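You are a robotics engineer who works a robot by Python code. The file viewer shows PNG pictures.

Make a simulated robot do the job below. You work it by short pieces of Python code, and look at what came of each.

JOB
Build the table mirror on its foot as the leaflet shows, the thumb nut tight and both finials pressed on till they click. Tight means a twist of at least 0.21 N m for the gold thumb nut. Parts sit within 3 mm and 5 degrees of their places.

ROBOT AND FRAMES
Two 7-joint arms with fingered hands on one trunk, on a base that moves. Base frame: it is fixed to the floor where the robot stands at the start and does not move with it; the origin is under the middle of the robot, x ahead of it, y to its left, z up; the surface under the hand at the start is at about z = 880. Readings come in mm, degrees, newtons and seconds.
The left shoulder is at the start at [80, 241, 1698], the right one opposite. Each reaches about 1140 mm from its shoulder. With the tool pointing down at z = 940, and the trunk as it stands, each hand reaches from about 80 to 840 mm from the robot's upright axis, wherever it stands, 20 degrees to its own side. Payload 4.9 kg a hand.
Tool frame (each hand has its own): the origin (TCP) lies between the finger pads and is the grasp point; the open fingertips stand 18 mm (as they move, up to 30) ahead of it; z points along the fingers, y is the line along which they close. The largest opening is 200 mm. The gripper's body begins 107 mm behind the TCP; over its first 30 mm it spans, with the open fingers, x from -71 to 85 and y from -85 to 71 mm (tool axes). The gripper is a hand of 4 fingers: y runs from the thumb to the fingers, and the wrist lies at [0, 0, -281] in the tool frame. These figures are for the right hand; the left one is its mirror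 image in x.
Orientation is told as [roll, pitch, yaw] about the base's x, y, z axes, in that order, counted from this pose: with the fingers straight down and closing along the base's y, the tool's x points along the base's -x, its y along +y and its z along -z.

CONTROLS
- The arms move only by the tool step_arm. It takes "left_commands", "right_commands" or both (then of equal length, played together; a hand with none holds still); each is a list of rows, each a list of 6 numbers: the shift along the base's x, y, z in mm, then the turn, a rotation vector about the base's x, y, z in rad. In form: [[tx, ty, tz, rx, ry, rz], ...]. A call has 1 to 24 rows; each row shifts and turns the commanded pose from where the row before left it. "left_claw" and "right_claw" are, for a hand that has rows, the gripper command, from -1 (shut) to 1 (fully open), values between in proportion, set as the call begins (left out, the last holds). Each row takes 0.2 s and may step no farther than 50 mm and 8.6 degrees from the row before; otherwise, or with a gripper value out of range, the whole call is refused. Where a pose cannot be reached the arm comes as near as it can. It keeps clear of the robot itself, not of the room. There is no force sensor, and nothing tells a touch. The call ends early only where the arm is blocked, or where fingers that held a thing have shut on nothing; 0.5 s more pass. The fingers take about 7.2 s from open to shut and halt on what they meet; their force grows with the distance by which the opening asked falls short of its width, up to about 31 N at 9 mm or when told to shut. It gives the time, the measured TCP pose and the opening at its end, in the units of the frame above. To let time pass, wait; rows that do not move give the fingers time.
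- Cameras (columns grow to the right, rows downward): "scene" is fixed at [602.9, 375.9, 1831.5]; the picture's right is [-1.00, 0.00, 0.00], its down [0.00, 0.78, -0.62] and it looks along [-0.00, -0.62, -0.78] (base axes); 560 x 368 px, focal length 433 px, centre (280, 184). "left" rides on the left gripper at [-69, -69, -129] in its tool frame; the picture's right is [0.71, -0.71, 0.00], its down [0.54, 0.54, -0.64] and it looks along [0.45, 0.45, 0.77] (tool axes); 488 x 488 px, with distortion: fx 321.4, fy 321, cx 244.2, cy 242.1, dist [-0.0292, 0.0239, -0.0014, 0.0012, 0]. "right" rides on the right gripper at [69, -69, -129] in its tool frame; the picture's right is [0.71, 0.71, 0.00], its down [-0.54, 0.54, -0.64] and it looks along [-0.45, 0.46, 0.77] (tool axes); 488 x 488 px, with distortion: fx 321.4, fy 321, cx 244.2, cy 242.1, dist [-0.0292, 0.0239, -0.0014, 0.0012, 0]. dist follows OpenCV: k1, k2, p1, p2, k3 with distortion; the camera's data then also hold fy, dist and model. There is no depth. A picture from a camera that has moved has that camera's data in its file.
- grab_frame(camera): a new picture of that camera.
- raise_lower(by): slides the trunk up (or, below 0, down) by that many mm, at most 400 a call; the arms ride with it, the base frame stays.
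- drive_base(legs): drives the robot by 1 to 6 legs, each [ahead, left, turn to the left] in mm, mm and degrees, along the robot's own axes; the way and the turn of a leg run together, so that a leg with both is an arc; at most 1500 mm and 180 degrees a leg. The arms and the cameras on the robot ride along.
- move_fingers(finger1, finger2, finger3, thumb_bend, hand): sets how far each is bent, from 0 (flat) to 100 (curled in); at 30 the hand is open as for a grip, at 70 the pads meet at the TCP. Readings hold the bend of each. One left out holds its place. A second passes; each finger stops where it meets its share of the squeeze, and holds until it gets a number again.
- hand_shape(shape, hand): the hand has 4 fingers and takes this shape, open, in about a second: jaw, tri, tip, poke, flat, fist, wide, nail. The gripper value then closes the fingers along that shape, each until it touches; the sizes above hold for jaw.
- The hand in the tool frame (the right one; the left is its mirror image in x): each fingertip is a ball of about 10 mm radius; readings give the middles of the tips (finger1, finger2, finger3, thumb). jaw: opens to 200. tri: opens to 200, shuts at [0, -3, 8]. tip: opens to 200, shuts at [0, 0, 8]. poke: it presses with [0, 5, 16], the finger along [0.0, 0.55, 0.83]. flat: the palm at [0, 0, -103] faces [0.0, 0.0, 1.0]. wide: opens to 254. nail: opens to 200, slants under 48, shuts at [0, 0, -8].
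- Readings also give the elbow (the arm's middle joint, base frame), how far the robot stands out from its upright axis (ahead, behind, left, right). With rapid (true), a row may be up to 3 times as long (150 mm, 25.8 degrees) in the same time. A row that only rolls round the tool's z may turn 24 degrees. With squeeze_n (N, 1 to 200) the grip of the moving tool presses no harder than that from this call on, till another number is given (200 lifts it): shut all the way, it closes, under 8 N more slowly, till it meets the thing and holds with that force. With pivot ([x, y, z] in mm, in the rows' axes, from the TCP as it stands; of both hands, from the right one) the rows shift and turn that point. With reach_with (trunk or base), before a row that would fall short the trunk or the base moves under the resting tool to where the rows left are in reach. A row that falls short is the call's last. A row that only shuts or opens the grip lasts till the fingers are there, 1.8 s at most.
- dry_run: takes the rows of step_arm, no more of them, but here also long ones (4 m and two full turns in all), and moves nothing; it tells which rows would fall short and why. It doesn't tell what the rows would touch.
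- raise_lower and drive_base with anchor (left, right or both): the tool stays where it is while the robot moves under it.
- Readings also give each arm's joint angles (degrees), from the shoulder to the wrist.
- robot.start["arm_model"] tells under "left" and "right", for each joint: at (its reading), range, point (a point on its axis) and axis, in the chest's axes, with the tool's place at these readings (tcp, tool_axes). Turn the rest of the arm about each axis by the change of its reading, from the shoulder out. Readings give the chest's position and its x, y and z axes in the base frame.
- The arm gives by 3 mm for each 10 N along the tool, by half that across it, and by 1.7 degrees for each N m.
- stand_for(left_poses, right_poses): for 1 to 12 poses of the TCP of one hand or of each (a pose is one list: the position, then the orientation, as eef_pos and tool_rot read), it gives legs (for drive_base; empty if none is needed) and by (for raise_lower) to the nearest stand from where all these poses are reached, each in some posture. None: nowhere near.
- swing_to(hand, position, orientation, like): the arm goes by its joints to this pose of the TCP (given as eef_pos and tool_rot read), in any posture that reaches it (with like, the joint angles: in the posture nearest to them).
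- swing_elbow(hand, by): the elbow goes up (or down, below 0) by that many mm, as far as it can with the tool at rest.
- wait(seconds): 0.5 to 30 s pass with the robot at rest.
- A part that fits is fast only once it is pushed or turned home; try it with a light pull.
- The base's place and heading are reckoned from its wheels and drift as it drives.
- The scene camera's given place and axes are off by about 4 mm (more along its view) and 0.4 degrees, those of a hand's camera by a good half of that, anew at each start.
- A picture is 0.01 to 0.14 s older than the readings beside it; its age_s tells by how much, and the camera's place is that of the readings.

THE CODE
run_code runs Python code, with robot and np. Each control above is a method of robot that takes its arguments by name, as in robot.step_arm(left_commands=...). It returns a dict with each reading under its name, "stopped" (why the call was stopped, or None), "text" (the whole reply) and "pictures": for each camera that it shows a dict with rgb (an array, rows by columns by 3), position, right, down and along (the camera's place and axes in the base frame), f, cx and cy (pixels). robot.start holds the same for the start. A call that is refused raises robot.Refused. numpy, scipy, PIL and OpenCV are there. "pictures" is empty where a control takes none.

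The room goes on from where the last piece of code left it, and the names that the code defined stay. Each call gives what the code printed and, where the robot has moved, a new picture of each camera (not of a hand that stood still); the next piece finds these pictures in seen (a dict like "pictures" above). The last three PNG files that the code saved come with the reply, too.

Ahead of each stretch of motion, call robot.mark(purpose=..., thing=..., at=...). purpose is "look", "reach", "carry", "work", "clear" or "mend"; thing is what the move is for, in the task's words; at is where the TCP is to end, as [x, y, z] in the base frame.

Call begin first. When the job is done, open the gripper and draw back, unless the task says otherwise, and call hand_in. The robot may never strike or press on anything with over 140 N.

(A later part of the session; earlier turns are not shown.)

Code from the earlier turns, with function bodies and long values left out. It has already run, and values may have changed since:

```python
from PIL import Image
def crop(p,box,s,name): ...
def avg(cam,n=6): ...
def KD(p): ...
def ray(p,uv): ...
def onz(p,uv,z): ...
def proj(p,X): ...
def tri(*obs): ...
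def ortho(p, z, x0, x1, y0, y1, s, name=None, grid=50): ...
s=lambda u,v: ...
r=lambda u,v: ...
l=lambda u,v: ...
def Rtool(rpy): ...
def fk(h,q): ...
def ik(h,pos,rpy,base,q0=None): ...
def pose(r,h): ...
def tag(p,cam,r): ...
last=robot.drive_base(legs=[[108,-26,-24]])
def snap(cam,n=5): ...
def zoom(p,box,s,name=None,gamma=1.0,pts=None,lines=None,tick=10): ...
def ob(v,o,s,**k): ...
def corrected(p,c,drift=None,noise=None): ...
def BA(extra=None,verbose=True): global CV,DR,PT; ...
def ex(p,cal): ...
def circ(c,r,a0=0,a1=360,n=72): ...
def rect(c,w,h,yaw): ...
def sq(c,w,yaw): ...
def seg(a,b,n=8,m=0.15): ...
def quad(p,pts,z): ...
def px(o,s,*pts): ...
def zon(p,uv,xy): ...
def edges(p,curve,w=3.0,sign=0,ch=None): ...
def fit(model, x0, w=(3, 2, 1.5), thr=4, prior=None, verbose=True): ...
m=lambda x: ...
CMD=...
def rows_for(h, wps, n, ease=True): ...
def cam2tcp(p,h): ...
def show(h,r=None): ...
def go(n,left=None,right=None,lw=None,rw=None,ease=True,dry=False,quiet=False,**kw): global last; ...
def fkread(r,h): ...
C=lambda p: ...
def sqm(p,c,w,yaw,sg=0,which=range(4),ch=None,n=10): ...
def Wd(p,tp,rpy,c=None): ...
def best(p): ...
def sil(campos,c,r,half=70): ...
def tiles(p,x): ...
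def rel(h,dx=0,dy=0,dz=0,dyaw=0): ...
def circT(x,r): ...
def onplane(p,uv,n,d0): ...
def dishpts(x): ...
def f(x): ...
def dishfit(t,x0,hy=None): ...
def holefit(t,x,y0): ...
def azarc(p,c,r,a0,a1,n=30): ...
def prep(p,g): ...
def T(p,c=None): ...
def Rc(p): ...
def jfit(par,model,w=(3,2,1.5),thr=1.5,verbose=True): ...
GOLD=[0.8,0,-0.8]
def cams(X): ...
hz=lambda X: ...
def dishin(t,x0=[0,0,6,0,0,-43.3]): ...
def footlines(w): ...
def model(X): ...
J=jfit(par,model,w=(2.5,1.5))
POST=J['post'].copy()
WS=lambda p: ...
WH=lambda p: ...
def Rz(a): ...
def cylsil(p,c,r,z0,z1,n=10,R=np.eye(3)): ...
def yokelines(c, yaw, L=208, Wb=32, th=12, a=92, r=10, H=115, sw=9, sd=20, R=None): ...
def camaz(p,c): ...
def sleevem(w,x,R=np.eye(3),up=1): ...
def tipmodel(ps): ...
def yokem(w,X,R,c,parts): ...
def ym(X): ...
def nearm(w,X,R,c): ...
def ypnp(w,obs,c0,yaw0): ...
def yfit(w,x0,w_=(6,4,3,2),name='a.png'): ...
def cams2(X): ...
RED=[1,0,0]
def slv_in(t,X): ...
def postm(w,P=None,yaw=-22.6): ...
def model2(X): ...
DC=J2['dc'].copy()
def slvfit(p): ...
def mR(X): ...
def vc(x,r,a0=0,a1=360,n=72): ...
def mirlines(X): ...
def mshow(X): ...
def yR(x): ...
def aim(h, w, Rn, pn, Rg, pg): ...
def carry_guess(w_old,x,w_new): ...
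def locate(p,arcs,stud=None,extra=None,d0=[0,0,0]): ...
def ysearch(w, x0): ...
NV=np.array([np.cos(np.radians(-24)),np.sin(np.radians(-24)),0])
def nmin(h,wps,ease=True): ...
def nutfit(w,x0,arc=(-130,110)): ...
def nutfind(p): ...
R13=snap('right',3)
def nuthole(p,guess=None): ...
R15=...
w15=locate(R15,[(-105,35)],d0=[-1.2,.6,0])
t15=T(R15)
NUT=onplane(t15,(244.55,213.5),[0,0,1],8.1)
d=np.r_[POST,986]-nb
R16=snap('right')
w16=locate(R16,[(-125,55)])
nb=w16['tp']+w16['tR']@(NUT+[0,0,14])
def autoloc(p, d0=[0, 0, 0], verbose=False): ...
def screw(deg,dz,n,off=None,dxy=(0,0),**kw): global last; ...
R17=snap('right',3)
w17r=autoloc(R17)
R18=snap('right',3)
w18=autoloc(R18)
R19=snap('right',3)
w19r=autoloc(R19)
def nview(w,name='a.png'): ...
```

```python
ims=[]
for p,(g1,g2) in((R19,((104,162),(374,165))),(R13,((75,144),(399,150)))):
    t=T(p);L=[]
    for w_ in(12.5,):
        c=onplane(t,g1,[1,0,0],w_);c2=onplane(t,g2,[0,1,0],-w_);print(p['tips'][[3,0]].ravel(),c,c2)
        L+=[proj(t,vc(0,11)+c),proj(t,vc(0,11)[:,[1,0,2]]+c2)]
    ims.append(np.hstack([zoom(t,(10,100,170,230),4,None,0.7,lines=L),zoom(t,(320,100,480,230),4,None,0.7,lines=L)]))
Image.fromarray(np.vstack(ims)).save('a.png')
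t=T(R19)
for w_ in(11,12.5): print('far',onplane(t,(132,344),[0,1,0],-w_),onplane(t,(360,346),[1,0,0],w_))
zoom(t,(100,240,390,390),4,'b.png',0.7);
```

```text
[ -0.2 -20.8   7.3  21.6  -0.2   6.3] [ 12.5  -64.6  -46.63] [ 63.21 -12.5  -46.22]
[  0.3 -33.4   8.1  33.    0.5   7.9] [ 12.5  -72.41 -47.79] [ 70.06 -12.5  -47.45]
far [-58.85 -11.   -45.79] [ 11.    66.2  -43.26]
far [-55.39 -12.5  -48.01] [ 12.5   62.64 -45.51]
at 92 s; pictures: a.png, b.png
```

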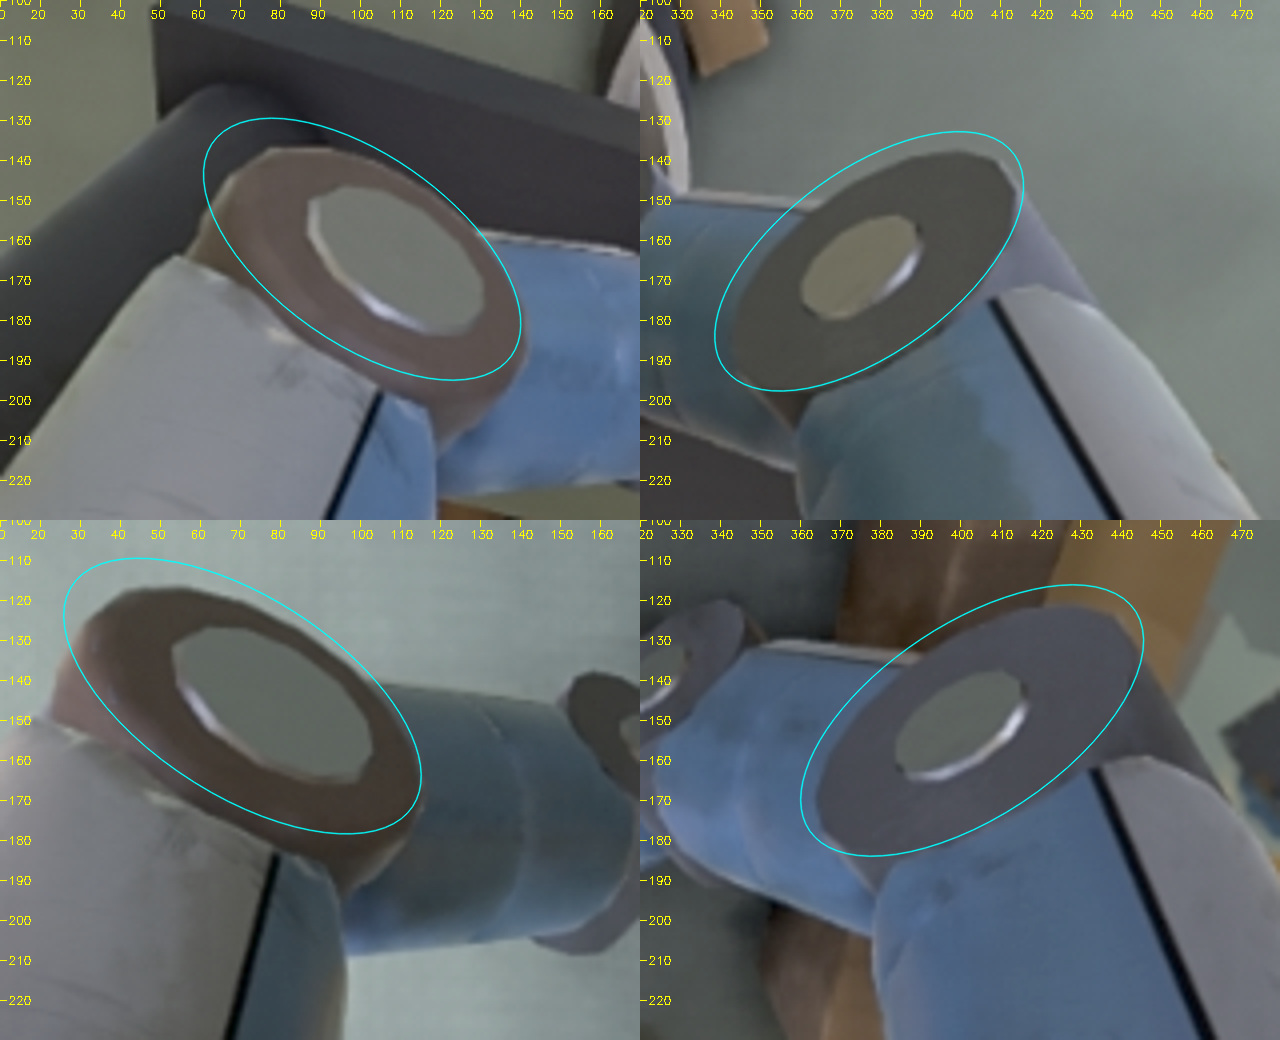

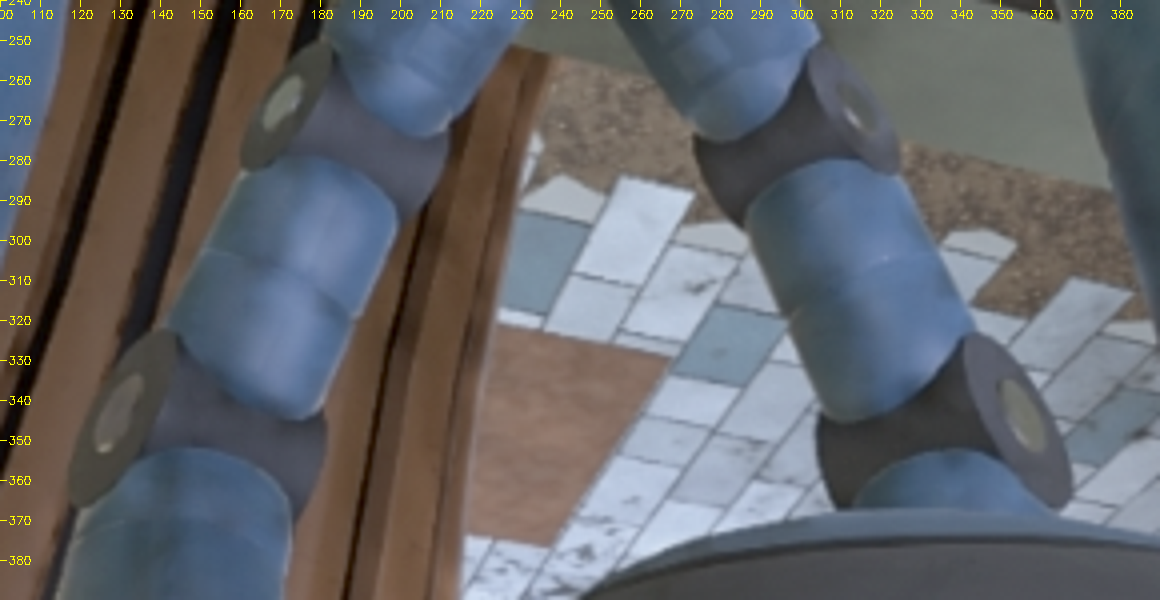

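```python
def rewind(deg,dxy=(0,0),dz=0):
    global last
    n=int(np.ceil(deg/23))
    rows=[[0,0,0,0,0,0],[0,0,1,0,0,0],[0,0,2,0,0,0],[float(dxy[0]),float(dxy[1]),2,0,0,0]]+[[0,0,0,0,0,float(np.radians(deg/n))]]*n+[[0,0,(dz-5)/2,0,0,0]]*2
    last=robot.step_arm(right_commands=rows,right_claw=32/100-1)
    CMD['right']=[CMD['right'][0]+[*dxy,dz],CMD['right'][1]+[0,0,deg]];show('right')
    if last['stopped']: print('STOPPED',last['stopped'])
def nutz(p,w):
    t=T(p);u=nutfind(p)
    x=fit(lambda x:[(t,circ([x[0],x[1],8],x[2],0,345,24),1,RED)],[*onplane(t,u,[0,0,1],8)[:2],4.3],thr=1.5,verbose=False)
    uv=proj(t,[x[0],x[1],8])[0];q=zon(w,uv,POST);print('nut top',q,'px',uv,'below tcp',(w['tp'][2]-q[2]).round(2));return q
nutz(R17,w17r);nutz(R18,w18);nutz(R19,w19r)
rewind(325,dxy=POST-w19r['tp'][:2])
R20=snap('right',3);w20r=autoloc(R20);q=nutz(R20,w20r);nview(w20r)
```

```text
nut top [ 568.39 -304.06  994.32] px [244.56 214.04] below tcp 8.24
nut top [ 568.81 -304.    994.12] px [244.97 213.77] below tcp 7.05
nut top [ 568.68 -303.47  989.98] px [244.38 213.31] below tcp 8.19
right t 96.2 cmd [ 570.88 -305.32  997.29] [ 0.  0. 95.] | read [568.3, -304.3, 996.4] [-0.1, -0.1, 95.1] w 32.4
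   tips [[26.2, -0.2, 8.9], [-0.4, 25.1, 7.9], [-24.7, -1.0, 8.0], [0.3, -25.0, 7.6]] bend [64.0, 64.0, 64.0, 63.0] 
   q [41.6, 39.1, -103.4, 95.1, 37.8, -85.4, -147.1] elbow [223.3, -536.3, 1345.2] chest [106.0, -50.6, 1697.3]
hand at [ 567.42 -304.23  997.83] [-0.11 -0.09 95.1 ] (readings [ 568.74 -303.91  997.52] ) minus cmd [-3.46  1.09  0.54]
nut top [ 568.56 -303.78  985.43] px [240.6  207.41] below tcp 12.4
at 96 s; pictures: scene, right, a.png
```

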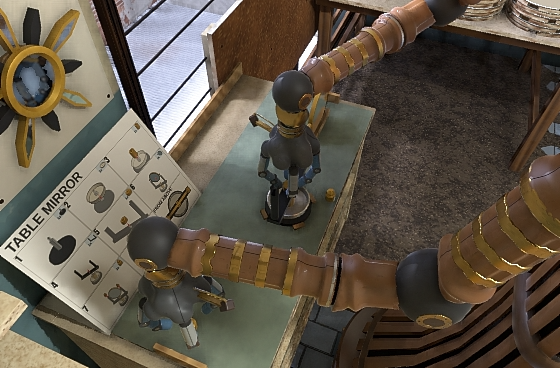

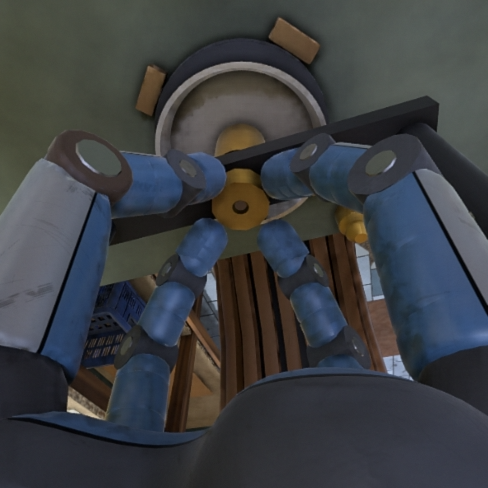

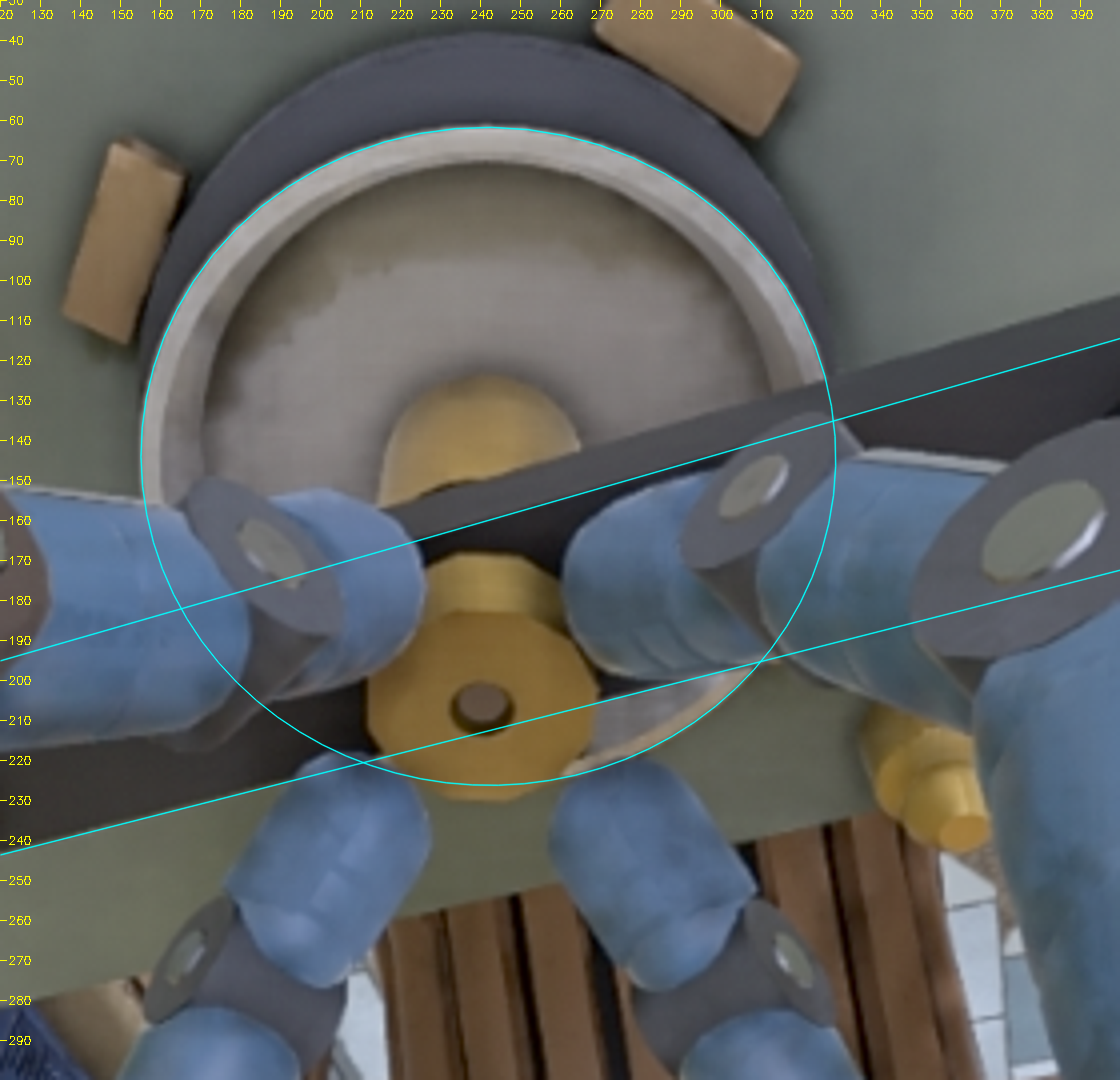

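```python
d=POST-w20r['tp'][:2]
go(2,right=[rel('right',d[0]*.6,d[1]*.3,-6.4)],quiet=True)
go(1,right=[],rw=25,squeeze_n=20,quiet=True)
R21=snap('right',3);w21r=autoloc(R21);q=nutz(R21,w21r)
screw(-40,-2,3);screw(-295,-1.5,14)
R22=snap('right',3);w22r=autoloc(R22);q=nutz(R22,w22r);nview(w22r);nview(w21r,'b.png')
```

```text
hand at [ 568.97 -303.71  990.59] [-0.07 -0.18 94.88] (readings [ 569.42 -302.42  990.93] ) minus cmd [-2.65  1.44 -0.3 ]
nut top [ 568.58 -303.76  985.47] px [243.18 216.96] below tcp 5.12
right t 99.3 cmd [ 571.62 -305.15  988.89] [ 0.  0. 55.] | read [568.7, -304.5, 989.8] [-0.1, -0.1, 55.0] w 30.3
   tips [[20.9, -0.2, 6.3], [0.0, 20.5, 5.6], [-20.8, 1.0, 7.3], [-0.1, -20.1, 6.3]] bend [66.0, 66.0, 66.0, 64.0] 
   q [44.0, 29.0, -95.5, 93.7, 28.8, -90.3, -116.4] elbow [192.7, -483.6, 1306.1] chest [105.1, -49.6, 1697.2]
right t 102.9 cmd [ 571.62 -305.15  987.39] [   0.    0. -240.] | read [569.3, -304.7, 988.9] [0.1, -0.2, 119.7] w 29.8
   tips [[20.2, 0.7, 5.5], [-0.8, 20.8, 6.5], [-21.7, -1.1, 7.3], [0.3, -21.1, 5.3]] bend [67.0, 66.0, 66.0, 64.0] 
   q [14.4, 6.0, -41.7, 93.3, 4.1, -97.7, 153.9] elbow [151.8, -328.5, 1256.1] chest [104.3, -48.5, 1697.2]
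hand at [ 568.94 -304.14  988.89] [  0.1   -0.23 119.74] (readings [ 570.12 -303.99  989.22] ) minus cmd [-2.68  1.01  1.5 ]
nut top [ 568.63 -303.77  984.35] px [242.03 217.82] below tcp 4.54
at 103 s; pictures: scene, right, a.png, b.png
```

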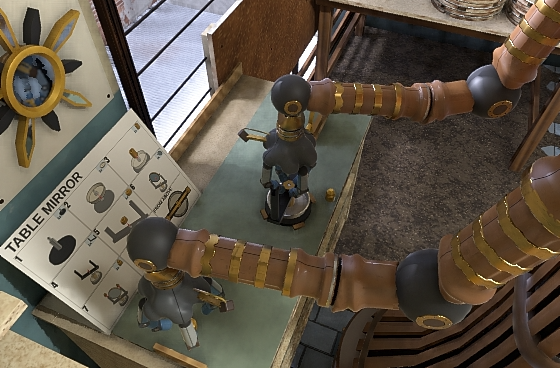

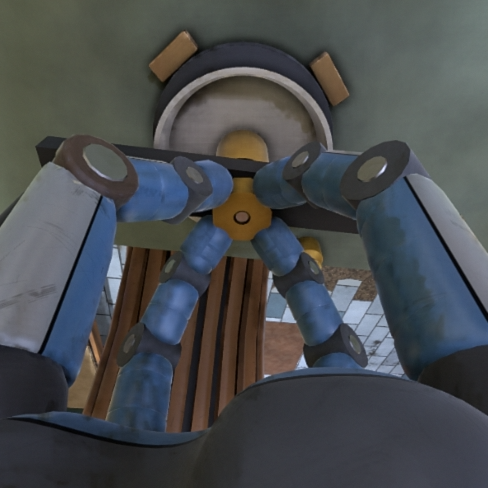

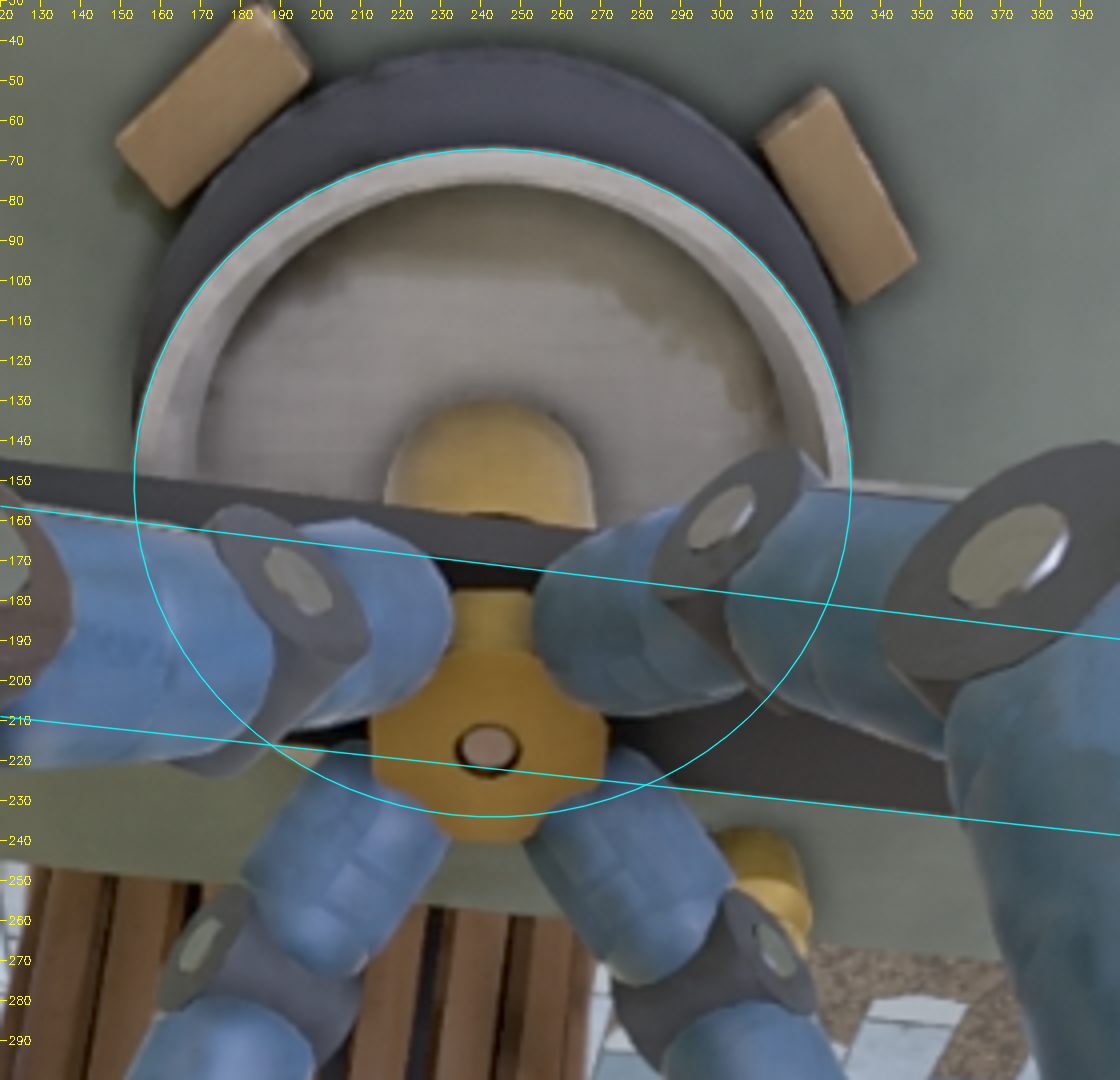

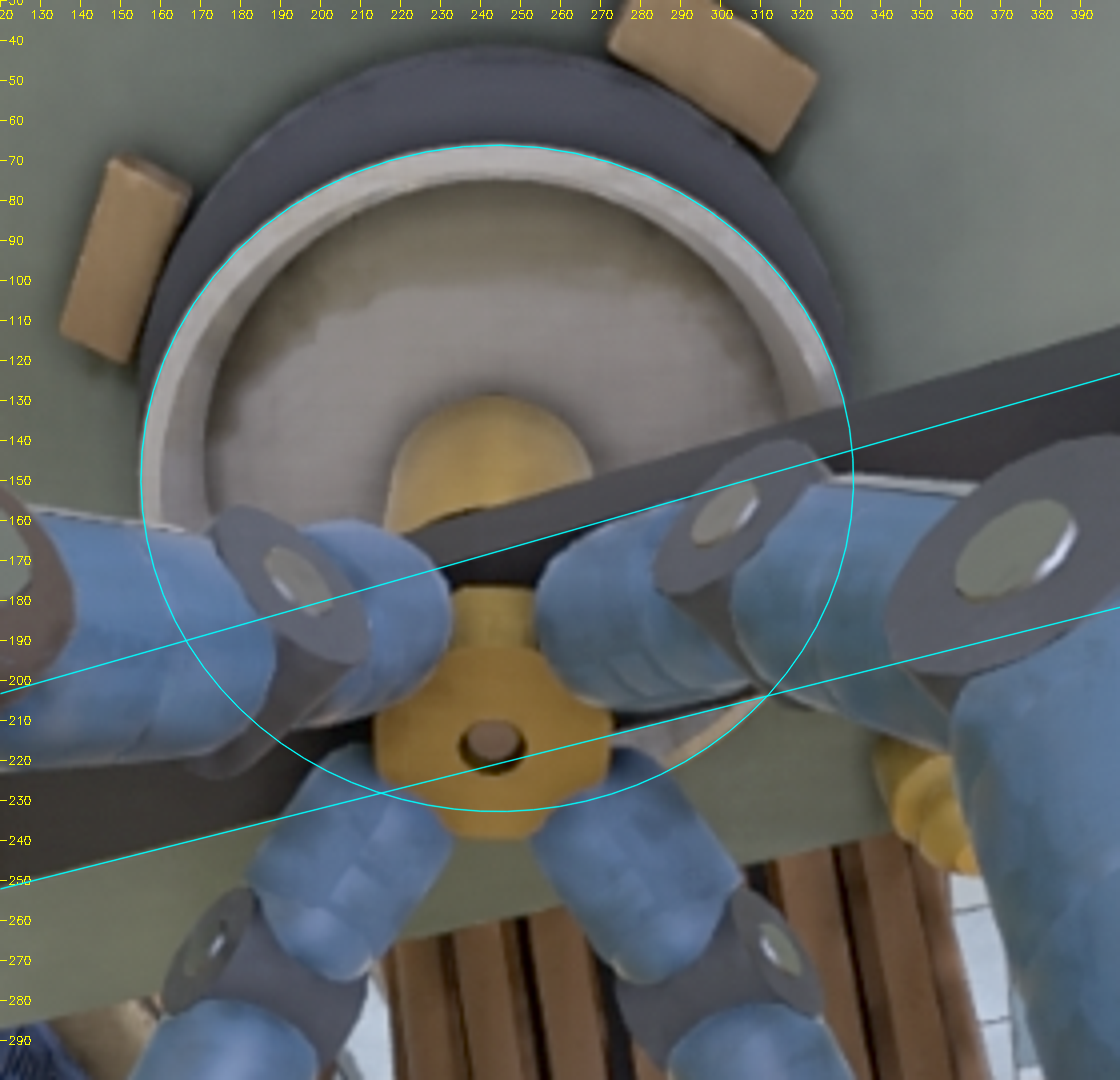

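```python
def ngon(c,r,ph):
    a=np.radians(ph+30*np.arange(13));return np.array(c)+np.stack([r*np.cos(a),r*np.sin(a),0*a],1)
def nutgeo(p,w,q,name=None):
    a=camaz(w,q)+180;e=Rz(a)@[1,0,0]
    # near face: top and bottom edge along the picture's middle
    tr=np.array([-e[1],e[0],0]);line=lambda z,r:seg(q+r*e+3.5*tr+[0,0,z],q+r*e-3.5*tr+[0,0,z],7,0)
    E1=edges(w,line(0,14.8),3,0,[1,-1.0,0]);E1b=edges(w,line(0,-14.8),3,0,GOLD);E2=edges(w,line(-15,14.8),4,0,RED)
    rf=-np.mean([(onz(w,u,q[2])-q)@e for u in E1b[0]])
    zb=np.mean([onplane(w,u,e,e@q+rf)[2] for u in E2[0]]);print('r',rf.round(2),'bottom',zb.round(2),'height',(q[2]-zb).round(2))
for p,w in((R20,w20r),(R21,w21r),(R22,w22r)): nutgeo(p,w,nutz(p,w))
def yokeyaw(w):
    def m(x):
        Q=rect([*POST,966],32.3,208,x[0]);B=rect([*POST,954],32.3,208,x[0]);s_=(w['position'][:2]-POST)@NV[:2]>0
        return [(w,seg(B[3],B[4],40,.03) if s_ else seg(B[1],B[2],40,.03),-1),(w,seg(Q[1],Q[2],40,.03) if s_ else seg(Q[3],Q[4],40,.03),-1)]
    print('yoke yaw',fit(m,[-22.6],w=(8,5,3,2),thr=4,verbose=False))
yokeyaw(w21r);yokeyaw(w22r)
rewind(335,dz=3.2)
go(1,right=[],rw=25,squeeze_n=20,quiet=True)
R23=snap('right',3);w23r=autoloc(R23);q=nutz(R23,w23r)
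screw(-335,-1.7,15)
R24=snap('right',3);w24r=autoloc(R24);q=nutz(R24,w24r);nutgeo(R24,w24r,q);yokeyaw(w24r);nview(w24r);nview(w23r,'b.png')
```

```text
nut top [ 568.56 -303.78  985.43] px [240.6  207.41] below tcp 12.4
r 14.61 bottom 971.73 height 13.7
nut top [ 568.58 -303.76  985.47] px [243.18 216.96] below tcp 5.12
r 14.43 bottom 971.14 height 14.33
nut top [ 568.63 -303.77  984.35] px [242.03 217.82] below tcp 4.54
r 14.47 bottom 970.2 height 14.15
yoke yaw [-22.21]
yoke yaw [-23.03]
right t 107.6 cmd [ 571.62 -305.15  990.59] [ 0.  0. 95.] | read [569.1, -304.2, 990.7] [-0.2, -0.4, 95.2] w 32.1
   tips [[20.2, 0.7, 6.2], [-2.0, 21.7, 5.3], [-23.7, -1.8, 7.0], [0.7, -22.2, 6.3]] bend [66.0, 66.0, 65.0, 64.0] 
   q [42.1, 37.0, -102.0, 94.2, 36.0, -85.7, -149.3] elbow [216.8, -524.9, 1336.6] chest [104.3, -50.9, 1697.1]
hand at [ 569.14 -304.34  991.75] [-0.21 -0.3  95.19] (readings [ 569.9  -303.75  991.95] ) minus cmd [-2.48  0.81  1.16]
nut top [ 568.62 -303.72  984.99] px [242.4  215.94] below tcp 6.76
right t 112.0 cmd [ 571.62 -305.15  988.89] [   0.    0. -240.] | read [569.2, -305.2, 989.9] [-0.2, -0.5, 119.9] w 31.7
   tips [[19.7, 0.7, 5.5], [-3.0, 20.8, 5.8], [-22.2, -2.5, 6.3], [0.3, -20.9, 5.6]] bend [67.0, 67.0, 66.0, 64.0] 
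   q [15.1, 6.0, -42.3, 93.6, 4.5, -97.9, 153.6] elbow [151.2, -329.9, 1255.4] chest [104.5, -50.2, 1698.3]
hand at [ 569.06 -304.77  990.49] [ -0.14  -0.5  119.94] (readings [ 569.78 -304.91  990.2 ] ) minus cmd [-2.57  0.38  1.6 ]
nut top [ 568.64 -303.73  984.31] px [240.91 216.33] below tcp 6.19
r 14.57 bottom 970.47 height 13.84
yoke yaw [-23.2]
at 112 s; pictures: scene, a.png, b.png
```

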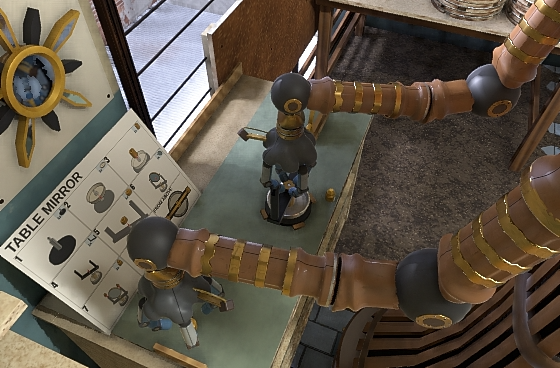

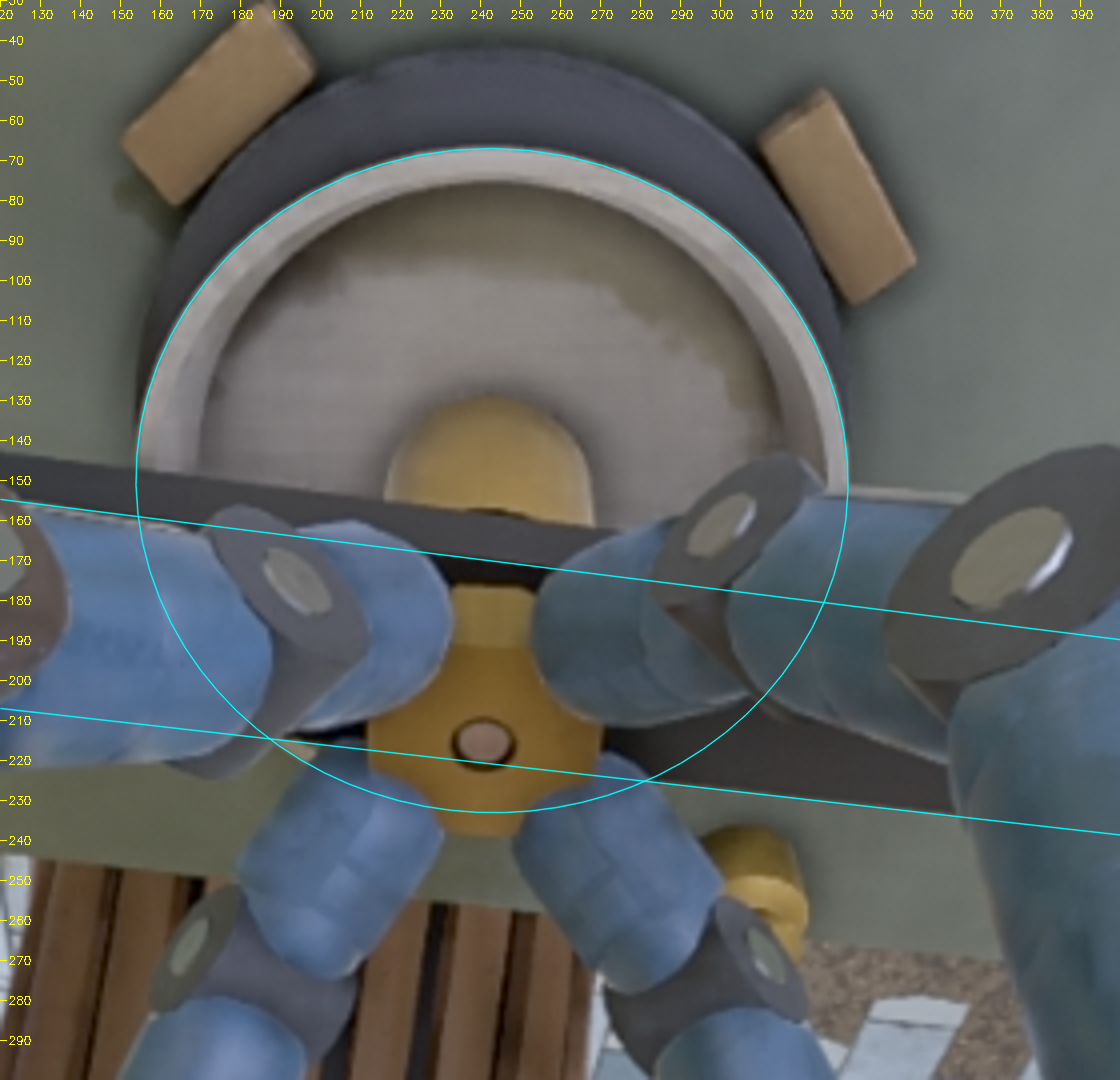

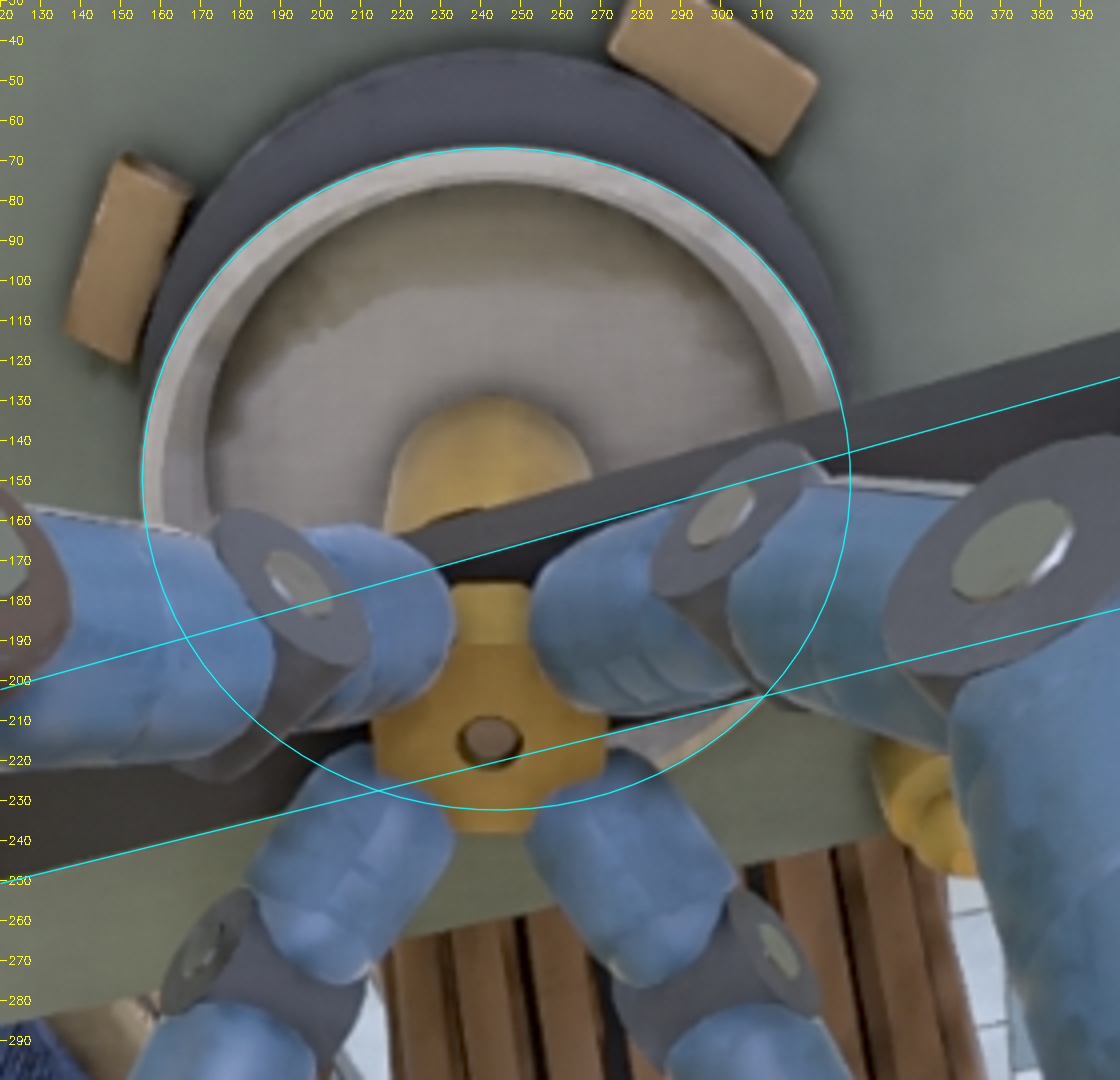

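```python
def studrel(p,w,show_=None):
    u=nutfind(p) if show_ is None else show_
    def m(x): return [(w,circ([x[0],x[1],J['zst']+x[2]],4.35,0,345,30),-1,[1,0,-1.2]),(w,circ([x[0],x[1],J['zst']],3.1,0,345,24),1,[0,0,2])]
    return m
def tile(p,c=(243,215)): return zoom(p,(c[0]-35,c[1]-45,c[0]+35,c[1]+30),6,None,0.7)
robot.mark(purpose='mend',thing='thumb nut',at=[568.7,-303.7,994])
go(4,right=[rel('right',0,0.5,1),rel('right',0,0.8,5)],rw=37)
rt=np.linalg.norm(np.array(last['right_fingertips'])[:,:2],axis=1);print(rt)
R25=snap('right',3);w25r=autoloc(R25);q=nutz(R25,w25r);nutgeo(R25,w25r,q)
Image.fromarray(np.vstack([np.hstack([tile(R20,(241,207)),tile(R21),tile(R22)]),np.hstack([tile(R23),tile(R24),tile(R25,(243,210))])])).save('a.png')
```

```text
right t 113.3 cmd [ 571.62 -304.35  993.89] [   0.    0. -240.] | read [570.0, -304.4, 994.8] [-0.2, -0.3, 120.2] w 35.9
   tips [[23.3, 1.5, 5.8], [-3.5, 22.3, 6.2], [-24.3, -0.8, 6.8], [-0.4, -24.0, 6.4]] bend [66.0, 65.0, 65.0, 63.0] 
   q [15.1, 5.9, -42.3, 94.1, 4.4, -98.2, 153.4] elbow [153.9, -327.7, 1257.9] chest [104.9, -50.2, 1698.4]
[23.35 22.57 24.31 24.  ]
hand at [ 569.37 -303.35  994.29] [ -0.12  -0.31 120.21] (readings [ 569.73 -303.87  994.72] ) minus cmd [-2.25  1.    0.4 ]
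nut top [ 568.65 -303.69  984.48] px [243.73 212.15] below tcp 9.81
r 14.68 bottom 970.88 height 13.6
at 113 s; pictures: scene, right, a.png
```

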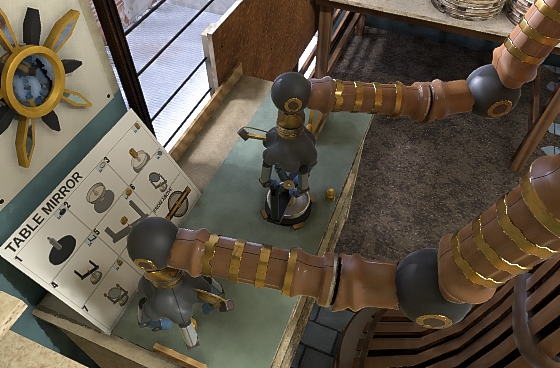

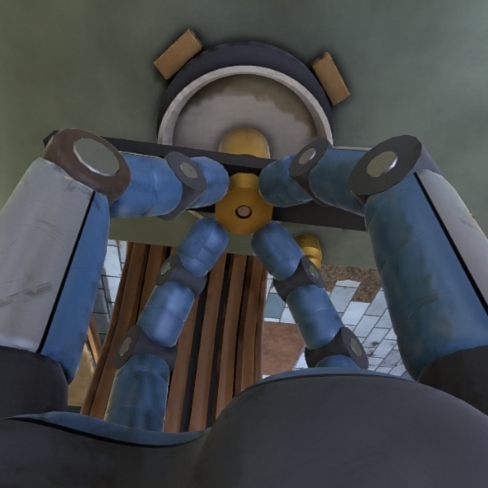

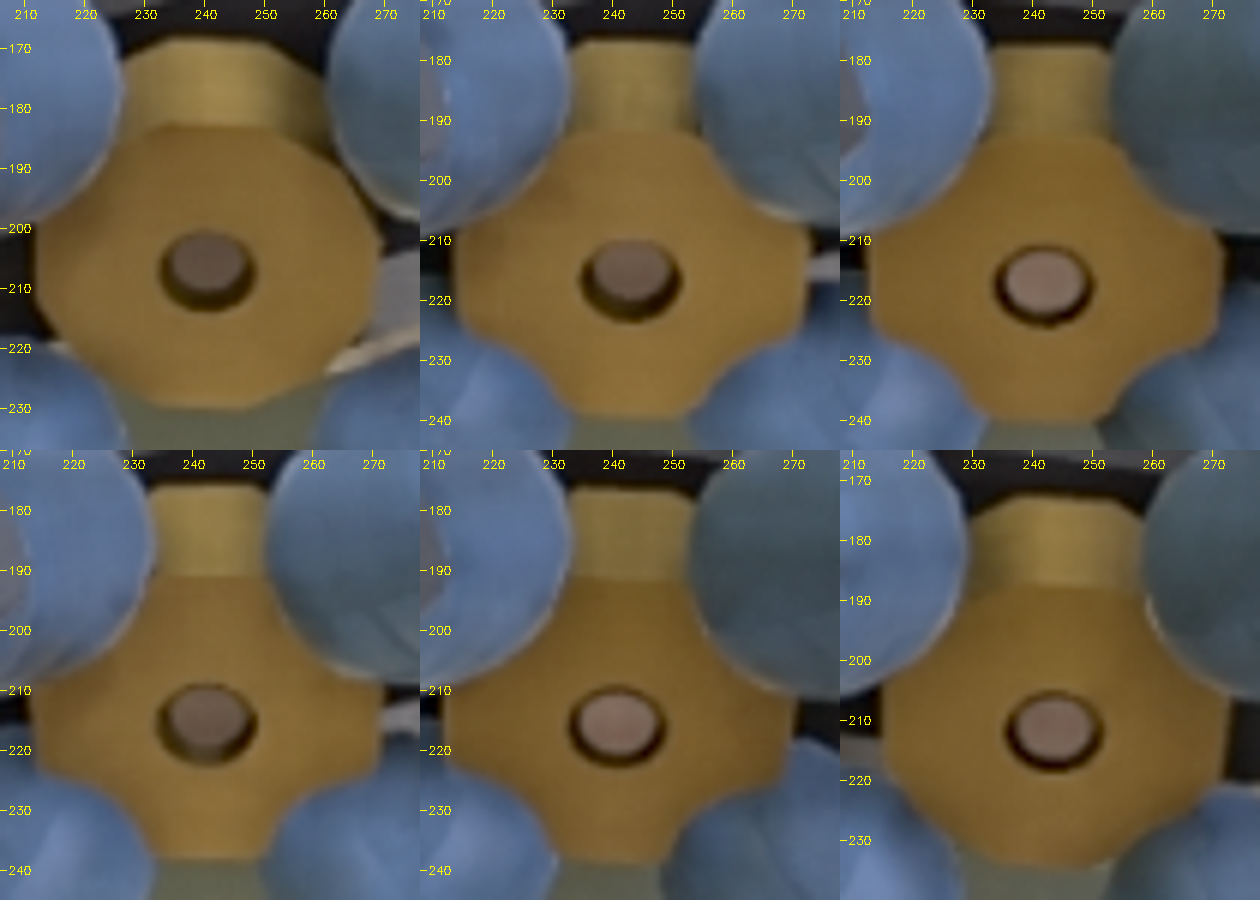

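```python
def back(deg,dz):
    global last
    n=int(np.ceil(deg/23))
    rows=[[0,0,0,0,0,float(np.radians(deg/n))]]*n+[[0,0,float(dz),0,0,0]]
    last=robot.step_arm(right_commands=rows);CMD['right']=[CMD['right'][0]+[0,0,dz],CMD['right'][1]+[0,0,deg]];show('right')
    if last['stopped']: print('STOPPED',last['stopped'])
TL=[]
def nlook():
    p=snap('right',3);w=autoloc(p);q=nutz(p,w);yokeyaw(w);TL.append(tile(p,(243,213)));return p,w,q
def tsave(): 
    t=TL[-6:]+[TL[-1]*0]*(6-len(TL[-6:]));Image.fromarray(np.vstack([np.hstack(t[:3]),np.hstack(t[3:])])).save('a.png')
robot.mark(purpose='work',thing='thumb nut',at=[568.7,-303.7,989])
p,w,q0=nlook()
back(335,-3.3)
p,w,q=nlook()
go(1,right=[],rw=25,squeeze_n=20,quiet=True)
screw(-335,-1.7,15)
p,w,q=nlook();tsave()
```

```text
hand at [ 569.37 -303.35  994.28] [ -0.12  -0.31 120.21] (readings [ 569.73 -303.87  994.72] ) minus cmd [-2.26  1.    0.39]
nut top [ 568.66 -303.68  984.48] px [243.71 212.15] below tcp 9.8
yoke yaw [-23.18]
right t 117.0 cmd [ 571.62 -304.35  990.59] [ 0.  0. 95.] | read [570.2, -304.3, 992.2] [0.1, 0.0, 95.0] w 36.7
   tips [[21.5, 0.5, 4.9], [-3.5, 22.3, 6.2], [-23.9, -2.0, 6.7], [0.5, -22.1, 5.6]] bend [66.0, 65.0, 65.0, 63.0] 
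   q [42.2, 35.2, -100.3, 93.9, 34.5, -87.1, -150.4] elbow [214.3, -514.8, 1328.7] chest [104.4, -50.3, 1698.3]
hand at [ 569.28 -304.38  992.06] [ 0.04 -0.06 94.94] (readings [ 570.7  -303.59  992.45] ) minus cmd [-2.34 -0.03  1.47]
nut top [ 568.57 -303.77  985.38] px [242.59 216.23] below tcp 6.68
yoke yaw [-22.23]
right t 122.1 cmd [ 571.62 -304.35  988.89] [   0.    0. -240.] | read [568.5, -303.2, 989.3] [-0.2, -0.1, 120.0] w 33.0
   tips [[20.6, 1.1, 6.4], [-1.3, 21.1, 5.5], [-20.8, -1.2, 6.8], [-0.4, -21.3, 5.5]] bend [67.0, 66.0, 66.0, 63.0] 
   q [12.2, 5.5, -39.1, 93.7, 3.7, -97.7, 153.4] elbow [150.2, -322.4, 1255.9] chest [105.0, -49.1, 1697.7]
hand at [ 568.68 -303.65  988.92] [ -0.16  -0.1  119.92] (readings [ 569.12 -303.47  989.14] ) minus cmd [-2.94  0.7   0.03]
nut top [ 568.65 -303.69  984.32] px [242.69 217.17] below tcp 4.6
yoke yaw [-22.97]
at 122 s; pictures: scene, right, a.png
```

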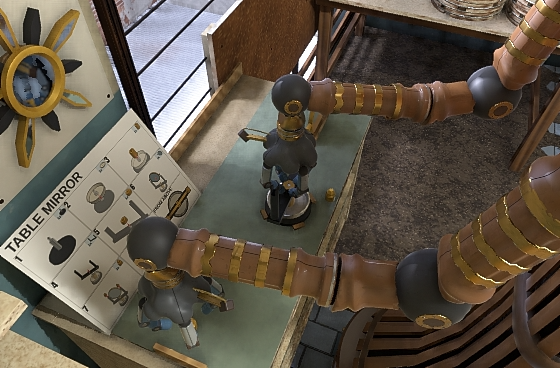

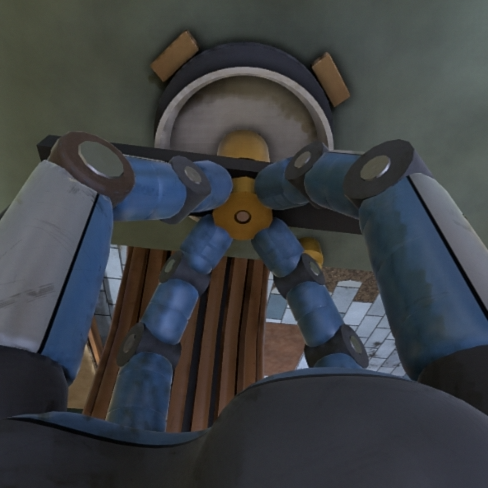

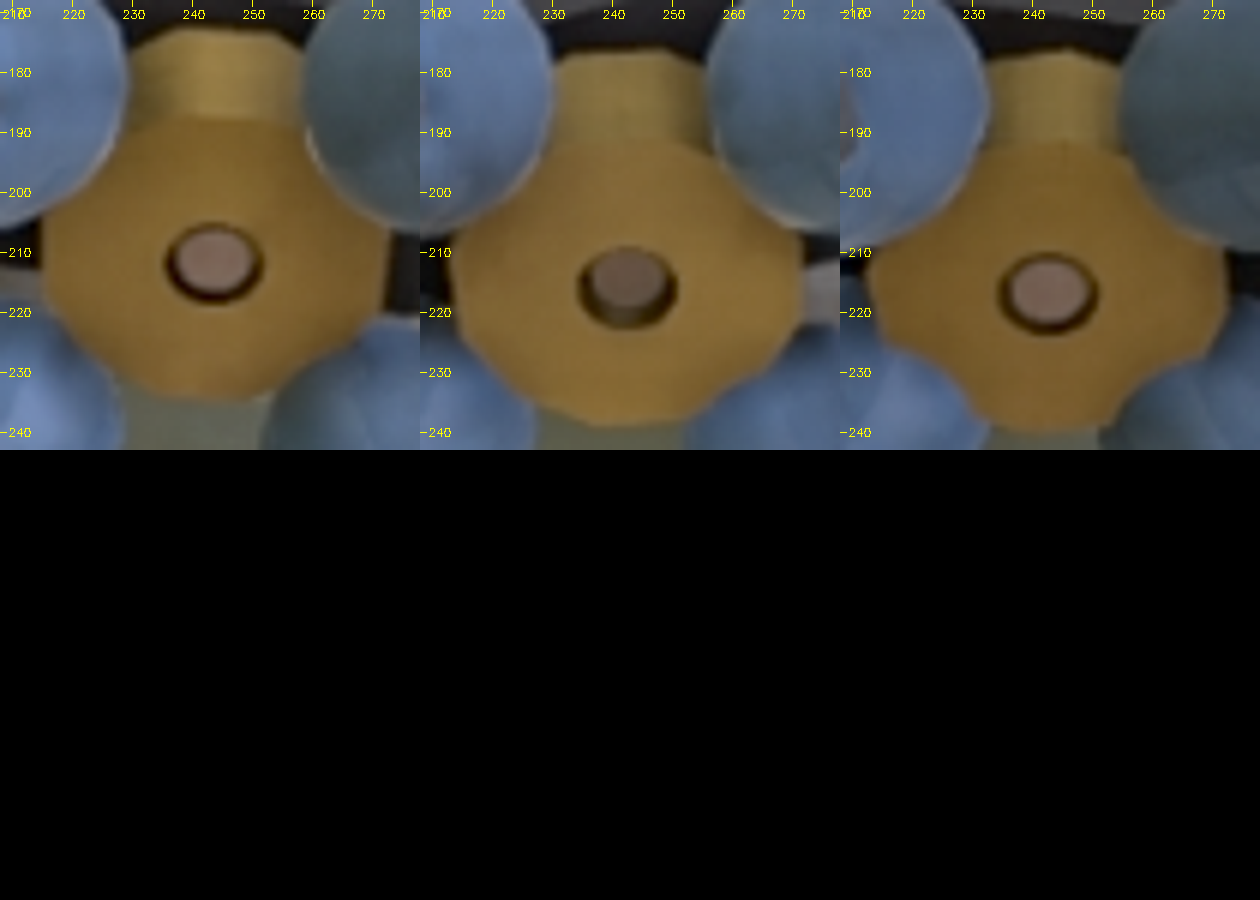

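```python
robot.mark(purpose='mend',thing='thumb nut',at=[568.7,-303.7,989])
go(1,right=[],rw=48)
tipr=lambda h='right':np.linalg.norm(np.array(last[h+'_fingertips'])[:,:2],axis=1)
print(tipr())
```

```text
right t 123.4 cmd [ 571.62 -304.35  988.89] [   0.    0. -240.] | read [570.4, -303.5, 991.2] [-0.2, 0.0, 120.2] w 48.4
   tips [[32.5, 0.3, 8.2], [-1.1, 33.2, 8.4], [-34.1, -1.1, 8.0], [0.6, -33.0, 8.1]] bend [61.0, 61.0, 61.0, 60.0] 
   q [12.2, 5.6, -39.2, 93.8, 3.6, -97.7, 153.2] elbow [150.2, -322.4, 1255.9] chest [105.2, -48.9, 1697.7]
[32.5  33.22 34.12 33.01]
at 123 s; pictures: scene, right
```

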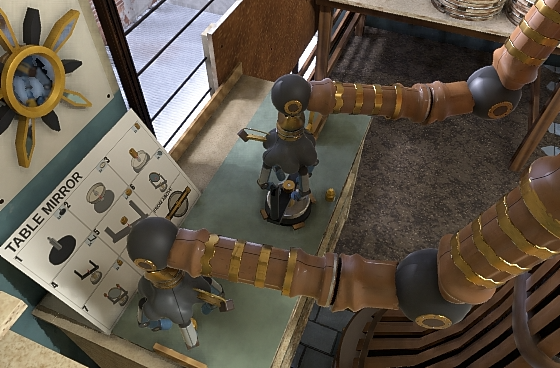

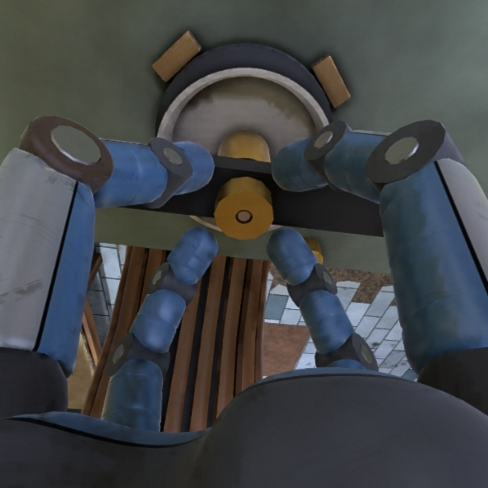

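```python
def free(): 
    t=np.array(last['right_fingertips']);ok=tipr().min()>26 and t[:,2].mean()>7.3;print('tips',tipr(),'free',ok);return ok
def windback(zc,deg=335):
    go(2,right=[[*CMD['right'][0][:2],zc+1,CMD['right'][1][2]]],rw=37,quiet=True)
    assert free()
    back(deg,-1);assert free() and not last['stopped']
    return nlook()
robot.mark(purpose='work',thing='thumb nut',at=[568.7,-303.7,988])
p,w,q0=nlook()
p,w,q=windback(989.2)
assert q[2]<q0[2]+0.6
go(1,right=[],rw=25,squeeze_n=20,quiet=True)
screw(-335,-1.2,15)
p,w,q=nlook();tsave()
```

```text
hand at [ 569.54 -303.26  990.47] [ -0.16  -0.05 120.2 ] (readings [ 570.6  -303.07  991.58] ) minus cmd [-2.09  1.09  1.58]
nut top [ 568.39 -304.7   916.11] px [245.92 157.36] below tcp 74.36
yoke yaw [-22.58]
tips [28.01 28.1  27.5  28.1 ] free True
right t 128.5 cmd [ 571.62 -304.35  989.2 ] [ 0.  0. 95.] | read [570.2, -303.5, 990.6] [-0.1, -0.1, 95.3] w 36.9
   tips [[28.0, 0.7, 8.0], [-0.1, 29.3, 7.9], [-27.5, 0.1, 8.0], [0.0, -28.1, 8.6]] bend [62.0, 62.0, 62.0, 63.0] 
   q [42.6, 34.0, -99.5, 93.8, 33.3, -87.6, -151.9] elbow [210.3, -509.7, 1322.6] chest [105.6, -50.3, 1697.6]
tips [28.01 29.3  27.5  28.1 ] free True
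hand at [ 569.11 -303.65  990.39] [-0.12 -0.08 95.33] (readings [ 570.37 -303.29  990.96] ) minus cmd [-2.52  0.7   1.19]
nut top [ 568.5  -303.86  984.31] px [243.71 215.97] below tcp 6.08
yoke yaw [-22.27]
Traceback (most recent call last):
  File "code65", line 12, in <module>
    assert q[2]<q0[2]+0.6
           ^^^^^^^^^^^^^^
AssertionError
at 129 s; pictures: scene, right
```

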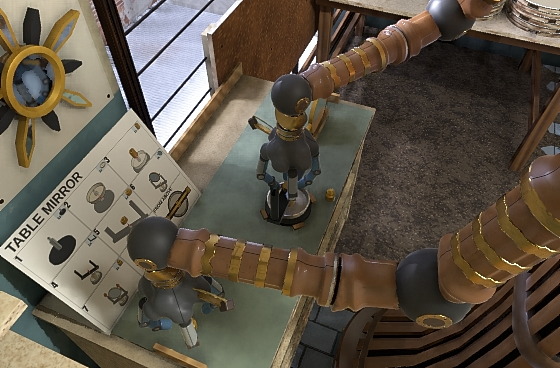

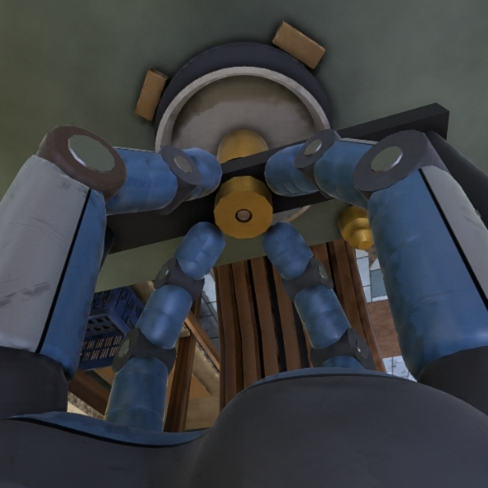

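```python
NZ=984.3
def nutz(p,w):
    global NZ
    x=fit(lambda x:[(w,circ([x[0],x[1],NZ],4.38,0,345,24),-1,[1,0,-1])],POST,w=(3,2,1.5),thr=1.5,verbose=False)
    uv=proj(w,[x[0],x[1],NZ])[0];q=zon(w,uv,POST);print('nut top',q,'px',uv,'below tcp',(w['tp'][2]-q[2]).round(2));NZ=q[2];return q
def stroke(deg=335,dz=-1.2):
    global NZ
    go(1,right=[],rw=25,squeeze_n=20,quiet=True)
    screw(-deg,dz,int(np.ceil(deg/23)));NZ-=1.1*deg/335
    return nlook()
p,w,q=stroke()
assert 982.5<q[2]<983.8
go(1,right=[],rw=47,quiet=True);assert free()
p,w,q1=windback(988.4)
assert q1[2]<q[2]+0.6
p,w,q=stroke();tsave()
```

```text
right t 133.2 cmd [ 571.62 -304.35  988.  ] [   0.    0. -240.] | read [570.0, -304.3, 988.5] [0.0, -0.1, 120.0] w 26.7
   tips [[21.6, 0.1, 8.2], [-1.0, 22.6, 6.5], [-21.9, 0.2, 7.7], [-0.2, -20.0, 7.1]] bend [66.0, 65.0, 65.0, 65.0] 
   q [11.4, 5.7, -38.5, 93.3, 3.6, -97.6, 153.3] elbow [153.8, -321.8, 1255.0] chest [105.3, -49.8, 1697.9]
hand at [ 569.59 -303.58  988.8 ] [ -0.    -0.12 120.  ] (readings [ 570.49 -303.59  988.83] ) minus cmd [-2.04  0.77  0.8 ]
nut top [ 568.64 -303.76  983.12] px [243.44 217.29] below tcp 5.68
yoke yaw [-23.05]
tips [33.1  31.8  32.11 33.01] free True
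tips [22.6  23.51 23.5  23.6 ] free False
Traceback (most recent call last):
  File "code66", line 15, in <module>
    p,w,q1=windback(988.4)
           ~~~~~~~~^^^^^^^
  File "code65", line 6, in windback
    assert free()
           ~~~~^^
AssertionError
at 136 s; pictures: scene, right
```

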